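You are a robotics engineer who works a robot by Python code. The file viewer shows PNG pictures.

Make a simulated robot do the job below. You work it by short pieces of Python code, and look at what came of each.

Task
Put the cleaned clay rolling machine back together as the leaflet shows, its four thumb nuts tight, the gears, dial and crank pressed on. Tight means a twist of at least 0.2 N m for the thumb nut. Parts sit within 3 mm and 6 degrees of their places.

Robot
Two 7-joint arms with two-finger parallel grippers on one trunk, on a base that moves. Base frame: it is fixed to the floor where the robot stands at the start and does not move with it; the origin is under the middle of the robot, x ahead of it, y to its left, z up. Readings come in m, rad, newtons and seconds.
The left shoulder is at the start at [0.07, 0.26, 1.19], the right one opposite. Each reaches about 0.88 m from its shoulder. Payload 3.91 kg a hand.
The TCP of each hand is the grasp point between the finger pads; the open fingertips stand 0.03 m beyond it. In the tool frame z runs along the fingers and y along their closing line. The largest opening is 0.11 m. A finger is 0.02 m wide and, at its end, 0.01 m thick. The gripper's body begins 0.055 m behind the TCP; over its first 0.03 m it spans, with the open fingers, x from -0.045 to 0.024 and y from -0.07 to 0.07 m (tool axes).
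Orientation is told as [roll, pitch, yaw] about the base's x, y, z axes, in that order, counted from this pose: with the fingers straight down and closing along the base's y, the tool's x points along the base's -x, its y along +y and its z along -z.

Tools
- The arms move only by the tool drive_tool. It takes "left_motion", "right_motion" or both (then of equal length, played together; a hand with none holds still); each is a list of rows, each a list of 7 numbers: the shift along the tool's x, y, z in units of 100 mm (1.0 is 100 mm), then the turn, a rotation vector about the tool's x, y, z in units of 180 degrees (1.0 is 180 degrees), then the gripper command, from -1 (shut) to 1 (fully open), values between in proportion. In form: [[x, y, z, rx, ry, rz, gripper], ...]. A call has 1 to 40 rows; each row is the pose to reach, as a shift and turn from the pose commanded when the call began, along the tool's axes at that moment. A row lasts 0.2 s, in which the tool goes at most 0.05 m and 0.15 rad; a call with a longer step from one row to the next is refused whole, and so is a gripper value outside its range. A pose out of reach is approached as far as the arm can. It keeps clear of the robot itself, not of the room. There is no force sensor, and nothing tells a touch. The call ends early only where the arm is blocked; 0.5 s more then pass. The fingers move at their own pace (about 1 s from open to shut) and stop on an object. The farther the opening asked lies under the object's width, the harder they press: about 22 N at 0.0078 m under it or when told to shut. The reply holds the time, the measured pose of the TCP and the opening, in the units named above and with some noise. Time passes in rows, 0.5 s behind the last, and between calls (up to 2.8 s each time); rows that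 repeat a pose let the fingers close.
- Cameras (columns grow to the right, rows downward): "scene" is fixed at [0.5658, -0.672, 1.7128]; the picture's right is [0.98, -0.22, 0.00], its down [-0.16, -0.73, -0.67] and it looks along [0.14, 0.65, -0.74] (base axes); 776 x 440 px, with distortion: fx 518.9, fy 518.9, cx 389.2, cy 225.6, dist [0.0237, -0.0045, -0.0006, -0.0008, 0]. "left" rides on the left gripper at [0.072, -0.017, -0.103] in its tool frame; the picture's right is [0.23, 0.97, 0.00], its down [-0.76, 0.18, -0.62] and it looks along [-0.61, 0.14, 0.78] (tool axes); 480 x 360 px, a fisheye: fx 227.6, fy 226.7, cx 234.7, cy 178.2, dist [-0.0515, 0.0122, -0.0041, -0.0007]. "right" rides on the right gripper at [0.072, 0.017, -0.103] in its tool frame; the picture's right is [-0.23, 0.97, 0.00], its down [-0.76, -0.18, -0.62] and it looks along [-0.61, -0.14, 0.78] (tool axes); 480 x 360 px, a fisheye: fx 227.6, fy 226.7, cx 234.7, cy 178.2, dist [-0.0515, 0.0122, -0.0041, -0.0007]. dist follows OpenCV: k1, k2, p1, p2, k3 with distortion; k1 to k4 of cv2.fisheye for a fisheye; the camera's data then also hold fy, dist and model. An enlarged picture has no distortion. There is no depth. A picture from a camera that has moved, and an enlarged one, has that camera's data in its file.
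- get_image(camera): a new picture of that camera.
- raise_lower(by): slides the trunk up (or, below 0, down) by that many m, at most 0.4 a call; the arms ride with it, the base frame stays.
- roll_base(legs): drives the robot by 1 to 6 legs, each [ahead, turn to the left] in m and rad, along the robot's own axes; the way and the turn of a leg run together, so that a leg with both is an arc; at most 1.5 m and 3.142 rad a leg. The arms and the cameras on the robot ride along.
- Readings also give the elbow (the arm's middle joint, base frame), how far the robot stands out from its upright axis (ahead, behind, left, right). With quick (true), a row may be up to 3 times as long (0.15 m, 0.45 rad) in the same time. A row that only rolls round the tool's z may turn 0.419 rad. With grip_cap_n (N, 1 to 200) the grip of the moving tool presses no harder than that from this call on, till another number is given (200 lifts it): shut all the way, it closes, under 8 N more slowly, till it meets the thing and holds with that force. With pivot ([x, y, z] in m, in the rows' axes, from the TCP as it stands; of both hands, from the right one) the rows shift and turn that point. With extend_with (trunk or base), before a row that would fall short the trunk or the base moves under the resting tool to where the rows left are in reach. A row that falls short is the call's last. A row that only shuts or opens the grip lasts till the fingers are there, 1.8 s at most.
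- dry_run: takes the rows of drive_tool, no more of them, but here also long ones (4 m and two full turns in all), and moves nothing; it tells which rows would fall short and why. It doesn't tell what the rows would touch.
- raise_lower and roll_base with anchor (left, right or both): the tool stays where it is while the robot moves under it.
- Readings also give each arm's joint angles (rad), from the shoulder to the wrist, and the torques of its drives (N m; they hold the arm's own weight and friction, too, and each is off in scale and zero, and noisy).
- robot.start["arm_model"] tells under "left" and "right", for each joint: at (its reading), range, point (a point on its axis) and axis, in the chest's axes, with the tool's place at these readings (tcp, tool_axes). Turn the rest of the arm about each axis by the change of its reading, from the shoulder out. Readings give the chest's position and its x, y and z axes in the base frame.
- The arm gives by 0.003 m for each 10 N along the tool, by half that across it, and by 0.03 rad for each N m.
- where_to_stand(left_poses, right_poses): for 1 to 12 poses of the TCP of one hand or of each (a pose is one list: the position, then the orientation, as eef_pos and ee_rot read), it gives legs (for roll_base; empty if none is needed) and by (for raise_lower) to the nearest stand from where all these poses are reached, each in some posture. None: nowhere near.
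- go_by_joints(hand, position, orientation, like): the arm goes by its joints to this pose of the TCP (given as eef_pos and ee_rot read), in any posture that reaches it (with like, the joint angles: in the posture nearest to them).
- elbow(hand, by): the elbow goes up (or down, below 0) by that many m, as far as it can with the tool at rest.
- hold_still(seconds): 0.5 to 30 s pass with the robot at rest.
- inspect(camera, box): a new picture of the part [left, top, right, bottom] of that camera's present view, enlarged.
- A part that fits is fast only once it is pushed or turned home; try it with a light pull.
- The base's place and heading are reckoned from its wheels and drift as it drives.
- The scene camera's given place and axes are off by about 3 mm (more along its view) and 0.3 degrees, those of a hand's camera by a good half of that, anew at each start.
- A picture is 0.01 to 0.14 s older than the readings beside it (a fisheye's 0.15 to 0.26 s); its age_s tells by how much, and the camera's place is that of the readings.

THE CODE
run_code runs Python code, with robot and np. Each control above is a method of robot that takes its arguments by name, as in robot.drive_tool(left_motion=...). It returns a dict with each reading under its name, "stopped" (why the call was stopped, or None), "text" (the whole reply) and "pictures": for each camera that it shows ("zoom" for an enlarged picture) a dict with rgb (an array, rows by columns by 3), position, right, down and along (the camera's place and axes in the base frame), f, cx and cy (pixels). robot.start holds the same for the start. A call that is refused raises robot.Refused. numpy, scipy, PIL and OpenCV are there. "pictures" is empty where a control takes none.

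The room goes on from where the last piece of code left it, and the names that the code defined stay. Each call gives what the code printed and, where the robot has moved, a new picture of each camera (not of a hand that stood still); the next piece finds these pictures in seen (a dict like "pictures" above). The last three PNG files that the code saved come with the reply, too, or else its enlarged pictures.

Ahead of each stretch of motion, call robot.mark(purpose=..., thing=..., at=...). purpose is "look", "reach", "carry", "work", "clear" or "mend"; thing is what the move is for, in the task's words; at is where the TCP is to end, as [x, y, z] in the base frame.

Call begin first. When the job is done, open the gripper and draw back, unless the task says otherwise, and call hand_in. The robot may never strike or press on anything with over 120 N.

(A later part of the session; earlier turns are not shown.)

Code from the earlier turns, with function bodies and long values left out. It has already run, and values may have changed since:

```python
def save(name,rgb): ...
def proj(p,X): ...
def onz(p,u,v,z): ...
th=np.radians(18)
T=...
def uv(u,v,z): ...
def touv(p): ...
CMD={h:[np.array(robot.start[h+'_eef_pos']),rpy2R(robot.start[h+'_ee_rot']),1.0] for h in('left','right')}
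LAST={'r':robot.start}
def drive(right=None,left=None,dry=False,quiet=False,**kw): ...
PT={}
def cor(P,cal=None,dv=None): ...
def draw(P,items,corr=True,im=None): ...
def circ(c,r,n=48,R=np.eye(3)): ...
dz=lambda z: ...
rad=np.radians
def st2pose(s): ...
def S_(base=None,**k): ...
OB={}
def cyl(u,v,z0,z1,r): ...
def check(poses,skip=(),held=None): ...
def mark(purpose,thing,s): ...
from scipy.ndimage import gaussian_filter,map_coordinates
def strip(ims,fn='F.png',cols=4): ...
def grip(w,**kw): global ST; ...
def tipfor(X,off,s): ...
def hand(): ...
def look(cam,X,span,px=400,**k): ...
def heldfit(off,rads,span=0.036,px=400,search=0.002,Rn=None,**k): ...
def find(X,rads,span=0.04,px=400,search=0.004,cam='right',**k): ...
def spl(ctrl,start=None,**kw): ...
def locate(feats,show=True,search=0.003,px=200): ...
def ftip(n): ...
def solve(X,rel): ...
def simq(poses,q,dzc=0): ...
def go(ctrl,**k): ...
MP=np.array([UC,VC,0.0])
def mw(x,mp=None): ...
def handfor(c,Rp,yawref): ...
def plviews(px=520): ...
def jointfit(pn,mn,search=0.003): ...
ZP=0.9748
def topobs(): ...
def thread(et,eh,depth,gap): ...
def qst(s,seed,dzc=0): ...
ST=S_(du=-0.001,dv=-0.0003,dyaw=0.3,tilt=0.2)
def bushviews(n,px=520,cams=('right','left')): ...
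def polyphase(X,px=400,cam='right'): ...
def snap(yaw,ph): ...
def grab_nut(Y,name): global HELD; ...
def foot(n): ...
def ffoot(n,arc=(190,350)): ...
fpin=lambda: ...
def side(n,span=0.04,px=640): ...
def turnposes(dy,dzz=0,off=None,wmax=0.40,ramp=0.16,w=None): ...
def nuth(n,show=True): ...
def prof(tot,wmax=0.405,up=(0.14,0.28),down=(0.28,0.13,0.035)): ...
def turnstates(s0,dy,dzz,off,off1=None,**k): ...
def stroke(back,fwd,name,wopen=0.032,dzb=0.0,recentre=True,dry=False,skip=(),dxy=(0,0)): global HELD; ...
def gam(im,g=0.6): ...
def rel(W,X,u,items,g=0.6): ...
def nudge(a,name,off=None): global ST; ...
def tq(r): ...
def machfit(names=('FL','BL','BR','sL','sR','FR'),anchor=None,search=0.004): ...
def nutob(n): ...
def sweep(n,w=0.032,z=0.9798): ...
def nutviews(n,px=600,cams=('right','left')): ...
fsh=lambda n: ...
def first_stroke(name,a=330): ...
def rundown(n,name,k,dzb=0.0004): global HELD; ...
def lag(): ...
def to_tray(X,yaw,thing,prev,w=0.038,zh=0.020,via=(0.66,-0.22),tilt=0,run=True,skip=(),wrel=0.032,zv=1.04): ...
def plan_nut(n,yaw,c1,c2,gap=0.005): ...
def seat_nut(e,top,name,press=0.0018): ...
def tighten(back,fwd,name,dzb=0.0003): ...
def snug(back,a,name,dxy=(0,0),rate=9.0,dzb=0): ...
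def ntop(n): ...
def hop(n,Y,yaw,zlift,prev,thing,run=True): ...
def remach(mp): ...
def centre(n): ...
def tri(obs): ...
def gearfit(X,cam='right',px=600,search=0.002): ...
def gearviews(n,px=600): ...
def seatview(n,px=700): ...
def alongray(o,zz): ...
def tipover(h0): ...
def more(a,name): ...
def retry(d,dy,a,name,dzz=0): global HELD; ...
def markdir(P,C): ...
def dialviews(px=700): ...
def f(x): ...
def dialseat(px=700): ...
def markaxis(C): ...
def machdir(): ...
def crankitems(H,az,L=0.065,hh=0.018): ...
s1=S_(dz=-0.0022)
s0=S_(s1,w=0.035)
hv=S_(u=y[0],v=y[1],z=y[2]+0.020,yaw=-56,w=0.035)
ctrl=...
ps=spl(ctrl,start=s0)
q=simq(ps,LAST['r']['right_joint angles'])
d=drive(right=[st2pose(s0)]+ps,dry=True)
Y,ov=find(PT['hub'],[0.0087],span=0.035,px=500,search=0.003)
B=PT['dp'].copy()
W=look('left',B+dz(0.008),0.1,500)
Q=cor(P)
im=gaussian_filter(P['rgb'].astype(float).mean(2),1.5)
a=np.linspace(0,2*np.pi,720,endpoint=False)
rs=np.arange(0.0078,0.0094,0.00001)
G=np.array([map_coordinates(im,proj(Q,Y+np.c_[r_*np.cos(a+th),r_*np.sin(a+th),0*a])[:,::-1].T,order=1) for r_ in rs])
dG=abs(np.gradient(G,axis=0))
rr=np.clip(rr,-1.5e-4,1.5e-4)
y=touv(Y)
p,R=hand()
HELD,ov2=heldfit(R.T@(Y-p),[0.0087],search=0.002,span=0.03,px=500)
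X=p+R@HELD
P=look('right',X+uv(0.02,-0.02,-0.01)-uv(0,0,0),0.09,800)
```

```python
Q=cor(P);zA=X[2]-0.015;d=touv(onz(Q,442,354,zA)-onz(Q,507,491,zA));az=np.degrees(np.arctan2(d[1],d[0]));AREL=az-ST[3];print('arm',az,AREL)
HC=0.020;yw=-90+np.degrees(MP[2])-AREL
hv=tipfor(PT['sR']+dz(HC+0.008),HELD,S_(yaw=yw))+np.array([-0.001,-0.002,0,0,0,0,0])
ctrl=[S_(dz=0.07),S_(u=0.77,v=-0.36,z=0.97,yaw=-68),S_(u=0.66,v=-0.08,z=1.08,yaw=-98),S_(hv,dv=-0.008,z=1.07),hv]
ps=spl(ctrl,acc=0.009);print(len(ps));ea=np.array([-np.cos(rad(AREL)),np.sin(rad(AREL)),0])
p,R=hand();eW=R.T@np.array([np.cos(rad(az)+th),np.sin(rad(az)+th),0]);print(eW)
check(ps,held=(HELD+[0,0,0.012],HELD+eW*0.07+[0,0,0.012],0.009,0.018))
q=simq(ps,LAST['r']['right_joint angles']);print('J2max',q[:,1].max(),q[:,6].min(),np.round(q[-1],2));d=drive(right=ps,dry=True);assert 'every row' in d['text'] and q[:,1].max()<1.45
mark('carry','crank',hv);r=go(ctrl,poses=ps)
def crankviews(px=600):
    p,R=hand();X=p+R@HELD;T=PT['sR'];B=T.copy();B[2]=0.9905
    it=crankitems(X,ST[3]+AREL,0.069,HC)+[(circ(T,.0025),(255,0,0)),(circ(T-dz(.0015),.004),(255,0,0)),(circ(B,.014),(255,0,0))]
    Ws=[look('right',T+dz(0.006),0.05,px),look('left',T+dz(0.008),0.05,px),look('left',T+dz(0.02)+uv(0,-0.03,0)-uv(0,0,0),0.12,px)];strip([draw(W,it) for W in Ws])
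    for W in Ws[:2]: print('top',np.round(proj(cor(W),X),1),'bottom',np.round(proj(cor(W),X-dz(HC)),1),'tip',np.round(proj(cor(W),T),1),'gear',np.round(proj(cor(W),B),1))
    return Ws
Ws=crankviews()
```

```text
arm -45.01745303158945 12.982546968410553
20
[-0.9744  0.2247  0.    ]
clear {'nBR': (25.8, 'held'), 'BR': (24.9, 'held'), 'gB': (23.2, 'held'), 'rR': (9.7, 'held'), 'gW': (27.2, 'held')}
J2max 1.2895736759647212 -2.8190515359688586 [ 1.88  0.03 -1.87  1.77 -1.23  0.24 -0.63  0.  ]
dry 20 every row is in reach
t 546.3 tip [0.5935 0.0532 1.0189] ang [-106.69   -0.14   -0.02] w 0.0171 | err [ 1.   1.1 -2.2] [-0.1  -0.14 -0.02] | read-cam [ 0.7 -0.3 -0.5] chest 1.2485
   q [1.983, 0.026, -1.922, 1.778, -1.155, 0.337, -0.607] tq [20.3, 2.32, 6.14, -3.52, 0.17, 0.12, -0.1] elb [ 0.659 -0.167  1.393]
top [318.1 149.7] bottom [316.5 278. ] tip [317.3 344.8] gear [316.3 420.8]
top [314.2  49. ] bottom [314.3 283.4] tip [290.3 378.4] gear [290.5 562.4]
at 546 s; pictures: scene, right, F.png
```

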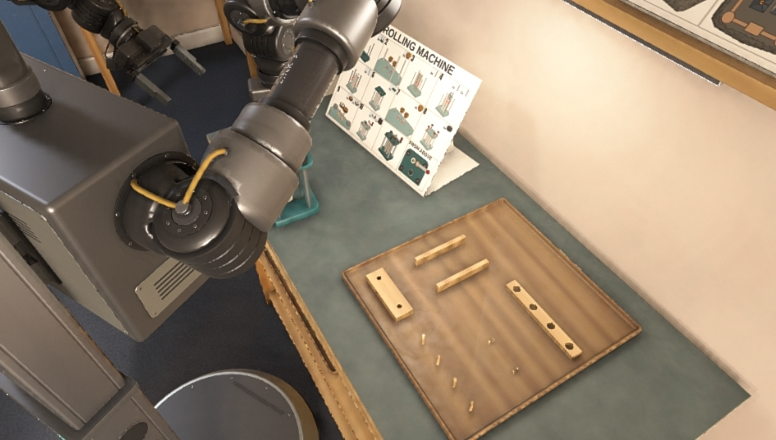

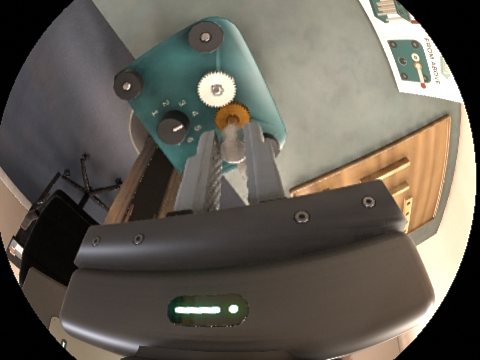

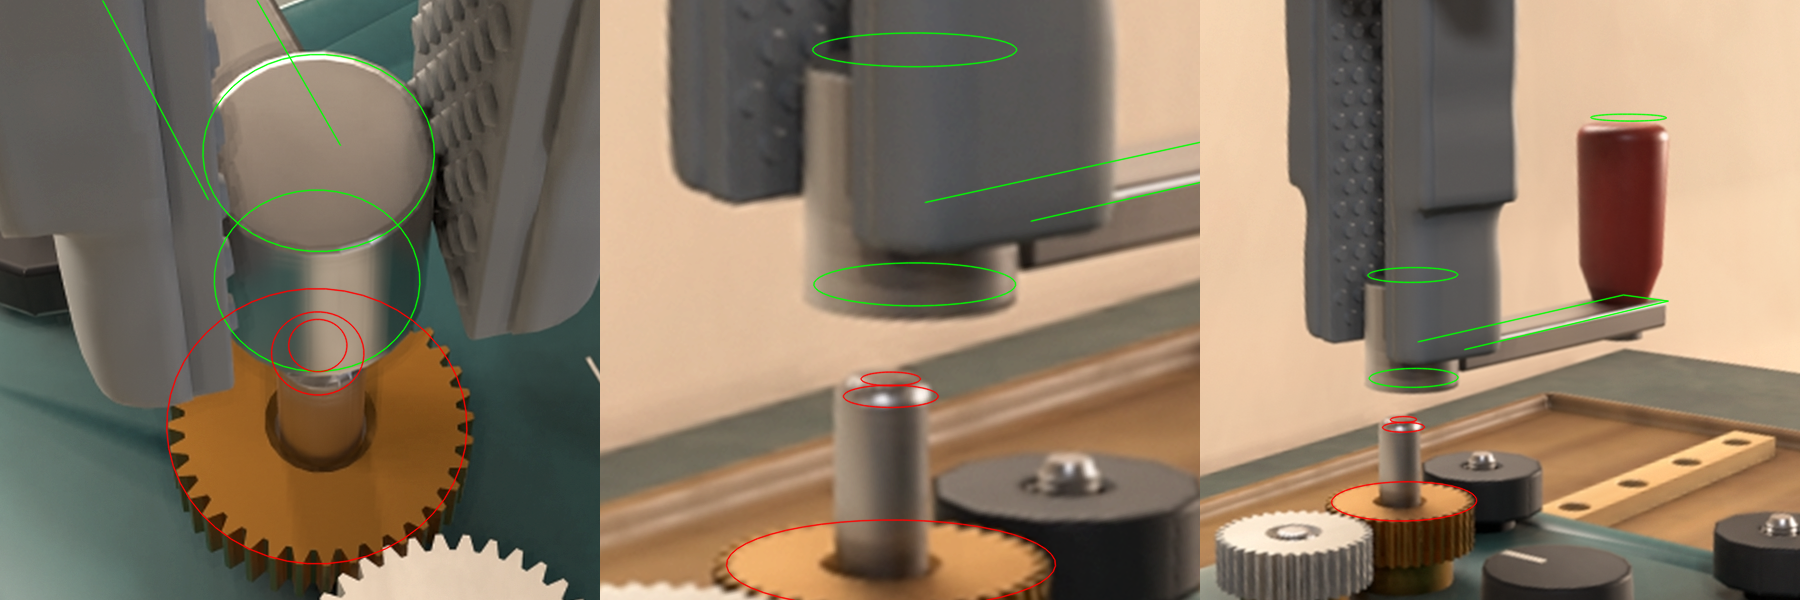

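```python
p,R=hand();X=solve(p+R@HELD-dz(HC),[(Ws[0],(-4.5,-3.5)),(Ws[1],(5,13))]);e=touv(X-PT['sR']);print(np.round(e*1000,2))
pt,Rt,ims=locate([ftip('FL'),ftip('BL'),(PT['sL'],[0.0025,(0.004,-0.0015)],None,0.016)],search=0.003);print('PnP',np.round(touv(pt+Rt@HELD-dz(HC)-PT['sR'])*1000,2))
ys=[touv(find(PT[n],[0.002],span=0.016,px=240,search=0.003,scale=False)[0]) for n in('FL','BL')];d=ys[1]-ys[0];print('machine dir',np.degrees(np.arctan2(d[1],d[0])),np.hypot(*d[:2]))
strip(ims,'G.png')
```

```text
d [-0.03 -0.86 -1.17] res [-0.03  0.16  0.14 -0.09]
[-1.03 -2.86  6.83]
true-cmd at tip [-0.03 -0.6  -0.78] rot [1.9 5.  0.6] res [1.3 1.8 1.9]
PnP [-0.96 -2.63  7.22]
found [0.5357 0.1247 0.9903] shift [0.2 0.6 0. ] scale 1
found [0.6095 0.12   0.9903] shift [0.1 0.6 0. ] scale 1
machine dir -3.660715169351777 0.07390320299002259
at 546 s; pictures: G.png
```

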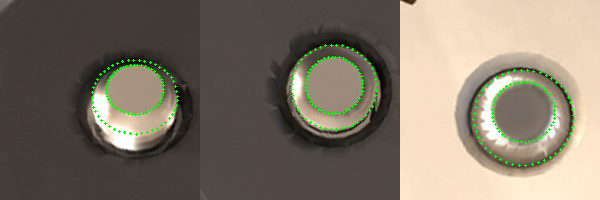

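```python
a=S_(d=[0.001,0.00275,-0.0025]);b=S_(a,z=ST[2]-0.0230)
mark('carry','crank',b);r=go([a,S_(a,dz=-0.0015),S_(a,dz=-0.006),b],v0=0.002,acc=0.001,vmax=0.005)
def crankseat(px=600):
    T=PT['sR'];return [look('left',T-dz(0.012),0.045,px)['rgb'],look('right',T-dz(0.006),0.05,px)['rgb']]
strip(crankseat()+[look('left',T+dz(0.0)+uv(0,-0.03,0)-uv(0,0,0),0.12,600)['rgb']] if False else crankseat()+[look('left',PT['sR']+uv(0,-0.03,0)-uv(0,0,0),0.12,600)['rgb']])
```

```text
t 548.3 tip [0.5938 0.0561 0.9986] ang [-106.69   -0.34   -0.09] w 0.0171 | err [0.3 1.2 0.5] [-0.1  -0.34 -0.09] | read-cam [ 1.8 -1.5 -1.1] chest 1.2486
   q [1.943, 0.009, -1.944, 1.758, -1.147, 0.304, -0.614] tq [17.99, 1.66, 5.17, -3.23, 0.45, -0.11, -0.1] elb [ 0.662 -0.159  1.378]
at 548 s; pictures: scene, right, F.png
```

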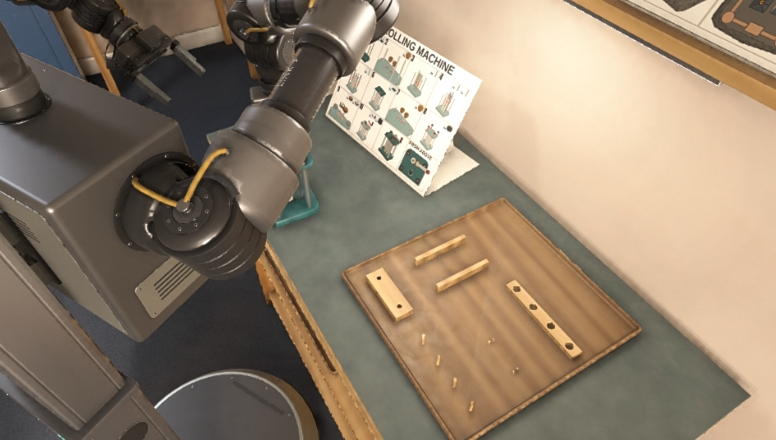

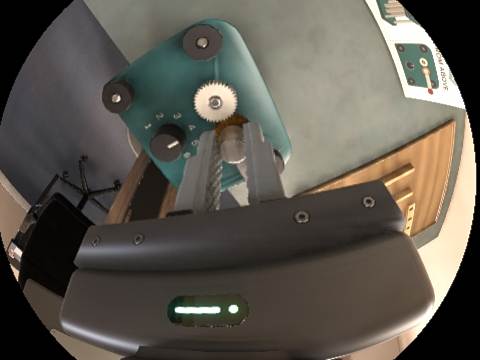

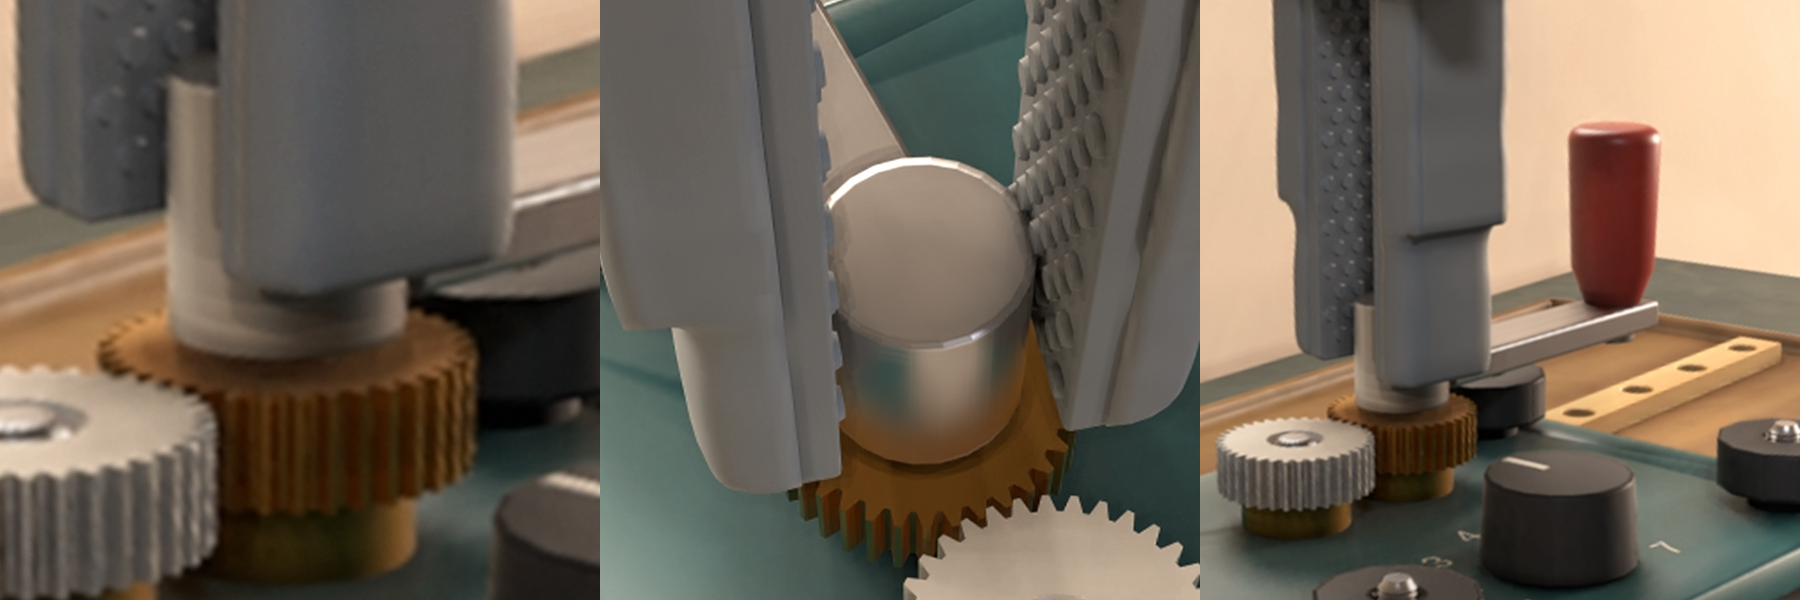

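```python
Z0=ST[2];i0=crankseat(520);heldfit(HELD,[0.0087],search=0.002,span=0.03,px=500)
b=S_(dz=-0.0052);mark('work','crank',b);r=go([b],v0=0.002,acc=0.001,vmax=0.003)
heldfit(HELD,[0.0087],search=0.003,span=0.03,px=500);i1=crankseat(520)
b=S_(z=Z0+0.0040);mark('work','crank',b);r=go([b],v0=0.003,acc=0.002,vmax=0.005)
heldfit(HELD,[0.0087],search=0.003,span=0.03,px=500);i2=crankseat(520);strip([i0[0],i1[0],i2[0],i0[1],i1[1],i2[1]],cols=3)
```

```text
held [-1.81  0.27 16.5 ] was [-1.82  0.19 16.5 ] scale 1.009
t 549.3 tip [0.5949 0.056  0.9983] ang [-106.76   -0.29   -0.32] w 0.0171 | err [1.3 1.1 5.4] [-0.17 -0.29 -0.32] | read-cam [-0.8 -1.2  0.1] chest 1.2493
   q [1.943, 0.007, -1.944, 1.754, -1.147, 0.302, -0.616] tq [13.71, 0.33, 2.87, -1.86, 0.64, -0.12, -0.08] elb [ 0.661 -0.157  1.375]
held [-1.77  0.29 16.5 ] was [-1.82  0.19 16.5 ] scale 1.013
t 550.3 tip [0.592  0.0578 0.9991] ang [-106.6    -0.2     0.17] w 0.0171 | err [-1.5  2.9 -3. ] [-0.02 -0.2   0.17] | read-cam [ 3.7 -2.8  0.6] chest 1.2481
   q [1.944, 0.012, -1.941, 1.761, -1.147, 0.302, -0.614] tq [22.05, 3.17, 7.29, -3.33, 0.23, 0.06, -0.11] elb [ 0.665 -0.159  1.378]
held [-2.02  0.25 16.5 ] was [-1.82  0.19 16.5 ] scale 0.988
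at 550 s; pictures: scene, F.png
```

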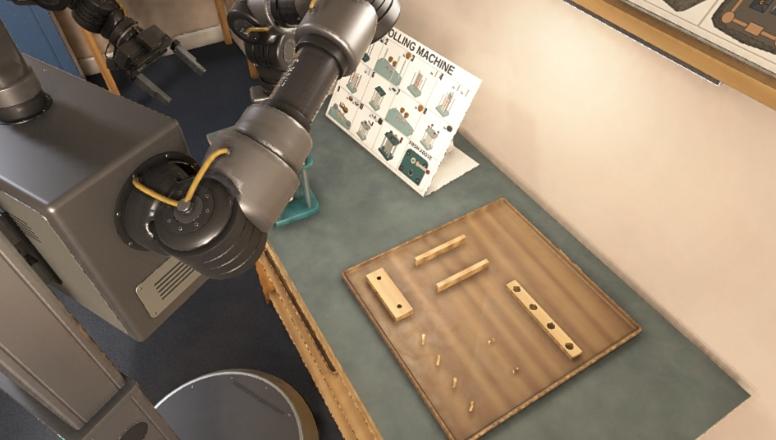

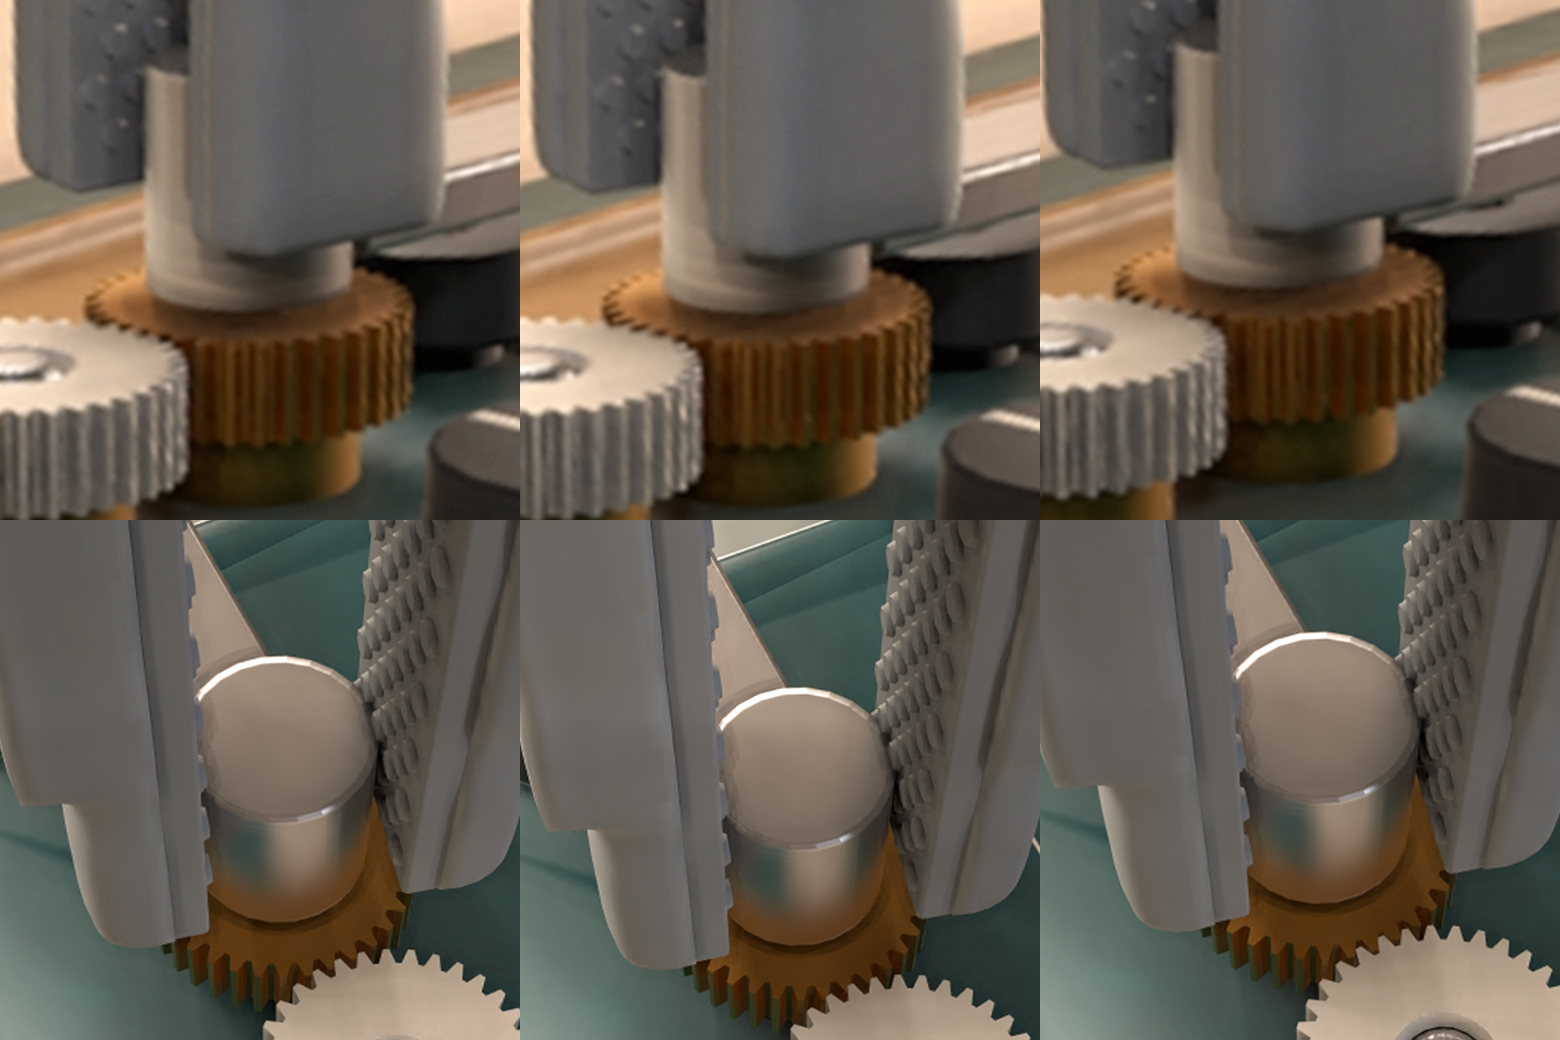

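```python
a=touv(PT['sR']);OB['hub']=cyl(a[0],a[1],0.992,1.012,0.009);h_=touv(mw((0.025,-0.014-0.069,0)));OB['handle']=cyl(h_[0],h_[1],0.995,1.038,0.0095)
s1=S_(dz=-0.0024);s0=S_(s1,w=0.034);e=S_(s0,u=0.63,v=-0.11,z=1.14,w=0.11)
ctrl=[S_(s0,dz=0.06),S_(s0,z=1.11,dv=-0.02,du=0.005,w=0.06),e]
ps=spl(ctrl,start=s0);print(len(ps));sv=list(CMD['right']);CMD['right']=list(st2pose(s0));check(ps);CMD['right']=sv
q=simq(ps,LAST['r']['right_joint angles']);print(np.round(q[-1],2));d=drive(right=[st2pose(s0)]+ps,dry=True);assert 'every row' in d['text']
mark('clear','crank',e);r=go(ctrl,poses=[st2pose(s1),st2pose(s1),st2pose(s0)]+ps)
C=mw((0,-0.01,0.15))
Wt=look('right',C,0.2,900,up=tuple(uv(1,0,0)-uv(0,0,0)));Wl=look('left',mw((0,0,0.10)),0.30,900)
strip([Wt['rgb'],Wl['rgb']])
```

```text
10
clear {'rL': (24.2, 'tip'), 'rR': (13.5, 'tip'), 'uR': (25.8, 'tip'), 'uL': (26.4, 'tip'), 'nBR': (23.6, 'tip'), 'gW': (15.6, 'tip'), 'gB': (15.1, 'tip'), 'dial': (18.7, 'tip'), 'hub': (7.6, 'tip')}
[ 2.21  0.48 -1.87  2.18 -1.25  0.47 -0.66  0.  ]
dry 11 every row is in reach
t 553.2 tip [ 0.6305 -0.11    1.1384] ang [-106.65   -0.23    0.04] w 0.1097 | err [ 0.5 -0.  -1.6] [-0.07 -0.23  0.04] | read-cam [0.6 0.8 1.6] chest 1.2485
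   q [2.307, 0.466, -1.911, 2.145, -1.22, 0.555, -0.695] tq [16.38, -0.65, 5.25, -4.42, 0.06, 0.08, -0.08] elb [ 0.662 -0.351  1.477]
at 553 s; pictures: scene, right, F.png
```

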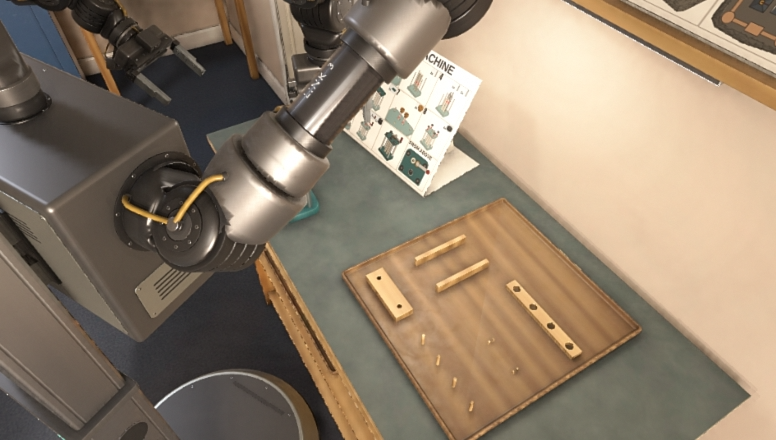

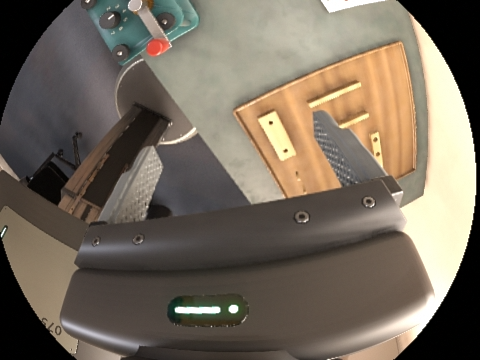

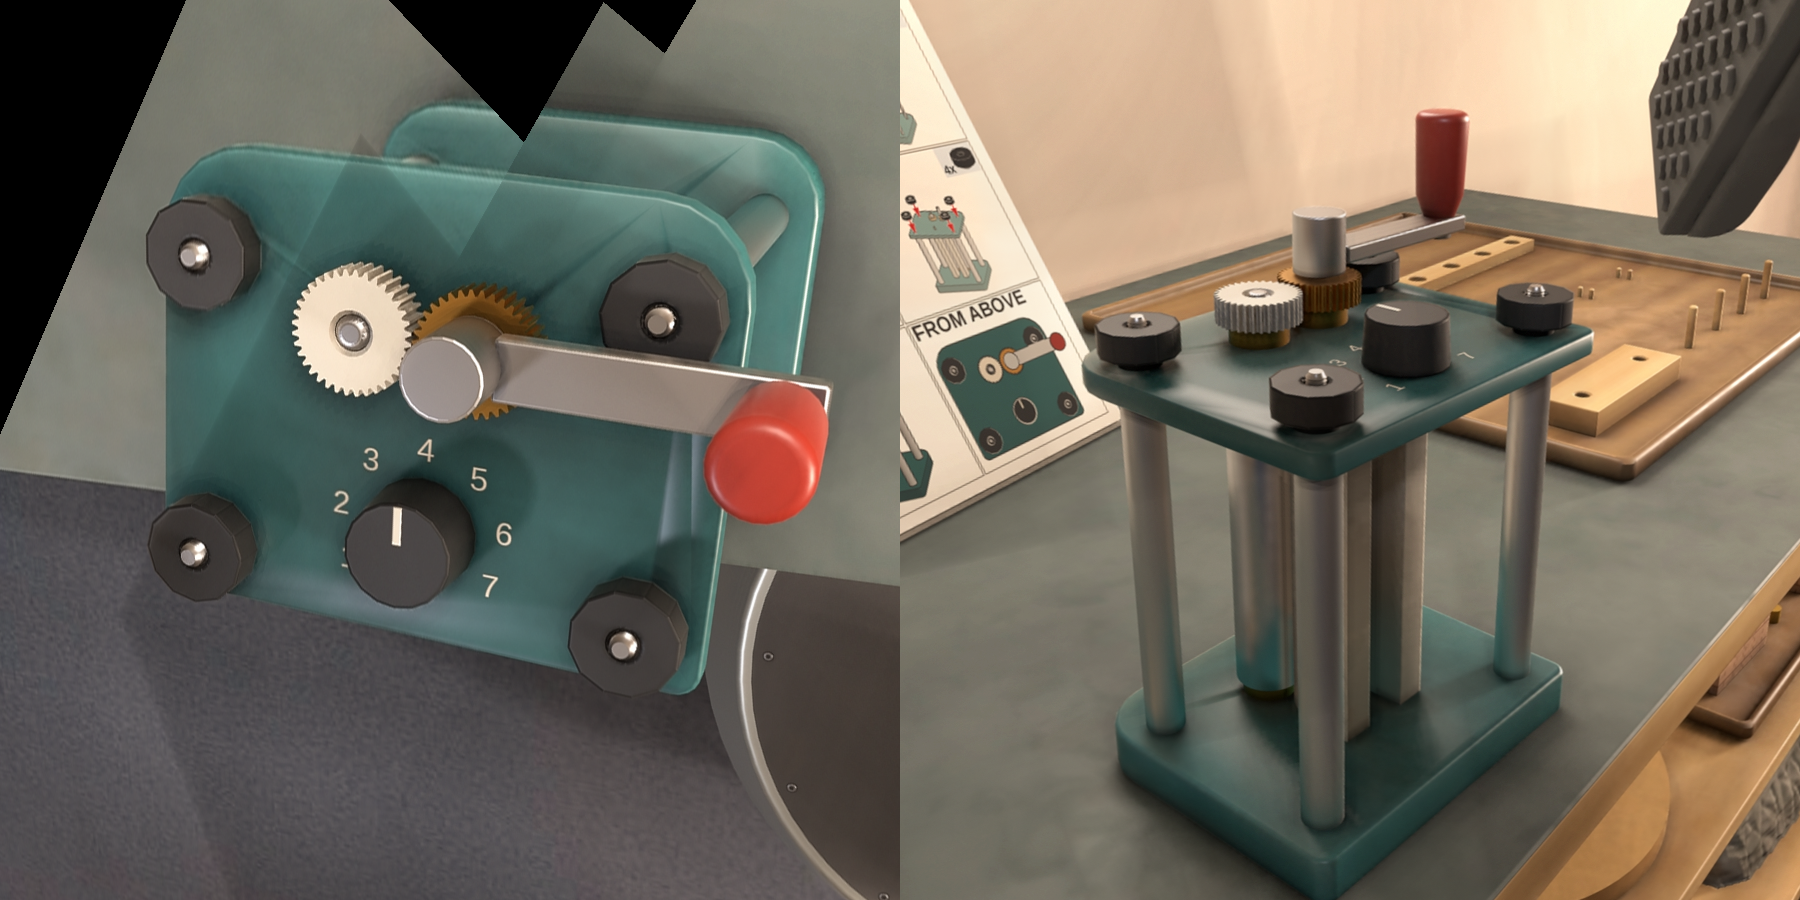

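```python
Q=cor(Wt)
g=lambda x,y,z:touv(onz(Q,x,y,z))[:2]
BLp,BRp,FLp,FRp=g(189,259,.9903),g(656,323,.9903),g(188,556,.9903),g(619,649,.9903)
ang=lambda d:np.degrees(np.arctan2(d[1],d[0]))
m=np.mean([ang(BRp-BLp)+90,ang(FRp-FLp)+90,ang(BLp-FLp),ang(BRp-FRp)]);print('machine',m,np.linalg.norm(BRp-BLp),np.linalg.norm(BLp-FLp))
print('arm off',ang(g(830,384,.999)-g(500,336,.999))+90-m,ang(g(710,433,.999)-g(493,400,.999))+90-m)
print('mark off',ang(g(397.5,507,.9905)-g(396.5,546,.9905))-m)
c=(BLp+BRp+FLp+FRp)/4;Rm=np.array([[np.cos(rad(m)),np.sin(rad(m))],[-np.sin(rad(m)),np.cos(rad(m))]])
for n,x,y,z in[('dial',397,556,.9905),('white',348,333,.9905),('hub',441,380,1.0115)]: print(n,np.round(Rm@(g(x,y,z)-c)*1000,1))
s0_=robot.start['pictures']['scene']['rgb'];s1_=robot.get_image(camera='scene')['pictures']['scene']['rgb']
strip([s0_,s1_],'F.png',2)
save('G.png',look('left',mw((0.01,-0.01,0.148)),0.12,1100)['rgb'])
```

```text
machine -3.5439834907839813 0.10817779740190828 0.07358635676126213
arm off 0.24939854400541073 0.7031226188969075
mark off 1.5714470743130817
dial [-25.6  -0.4]
white [25.2 14. ]
hub [ 24.4 -15.9]
at 553 s; pictures: F.png, G.png
```

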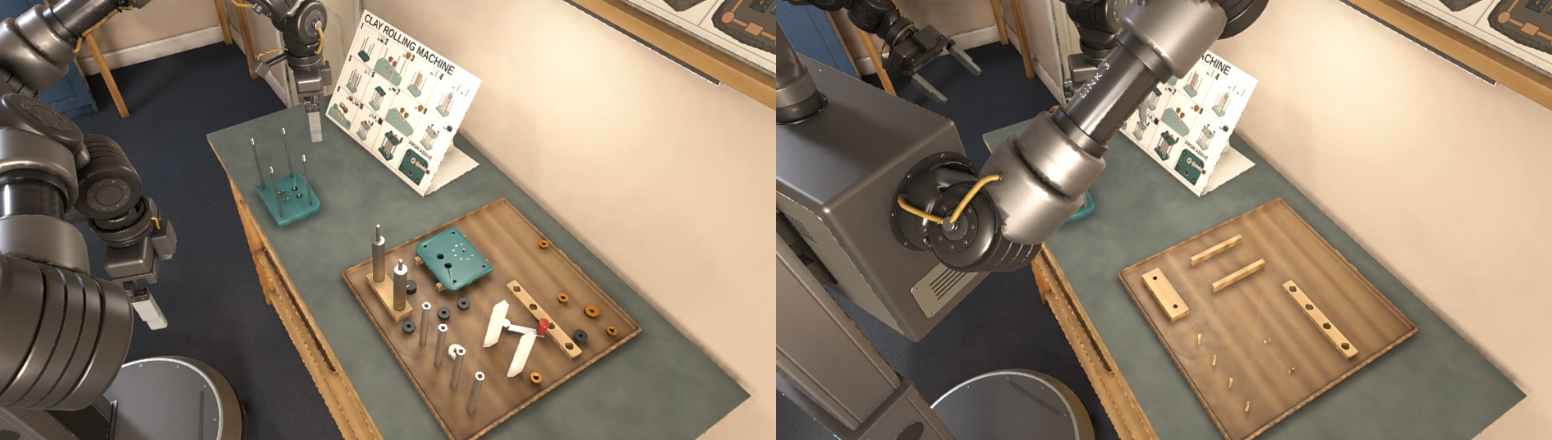

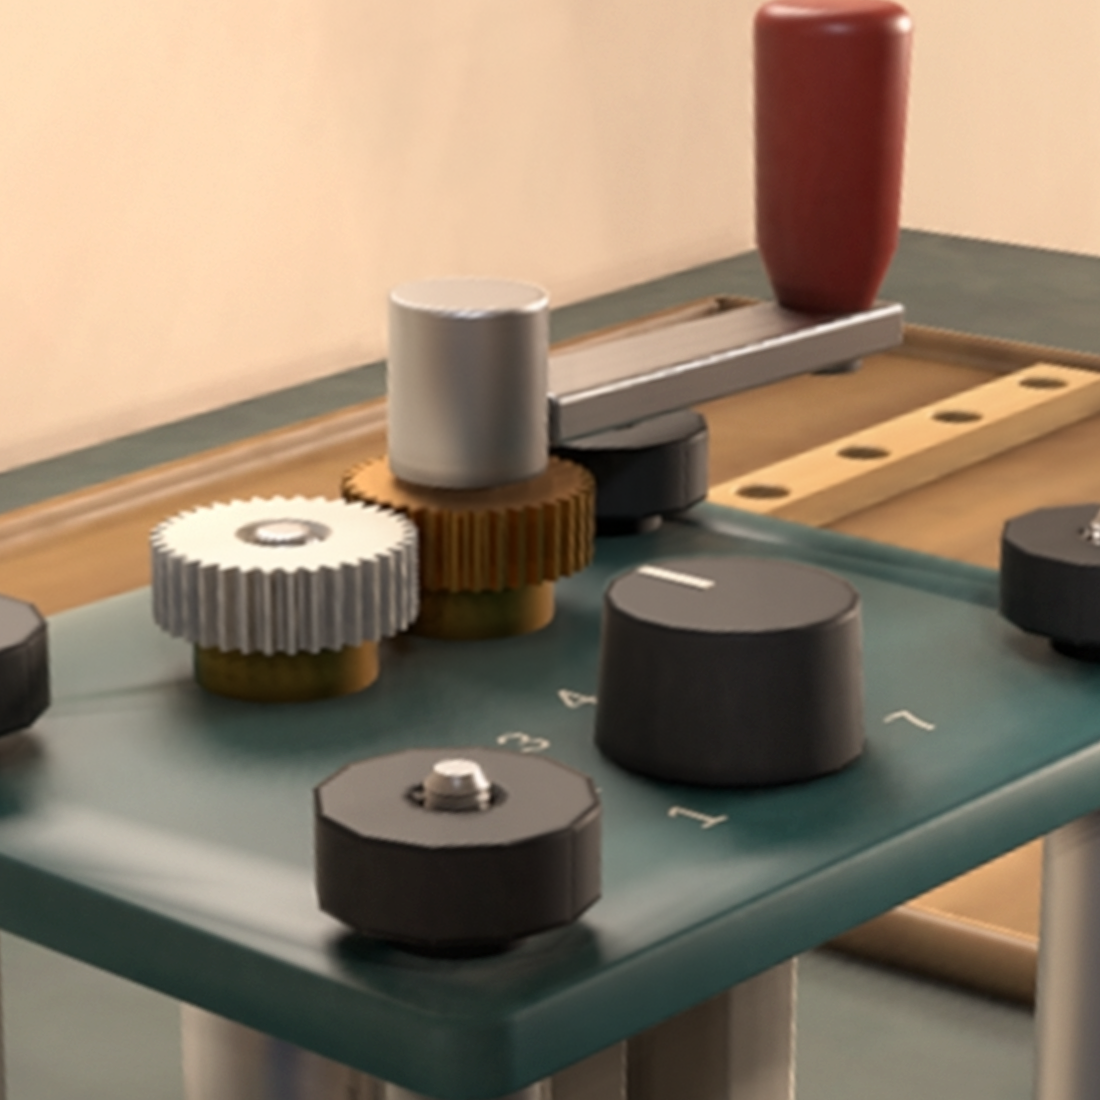

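Request:
hand_in()

```text
Handed in.
```

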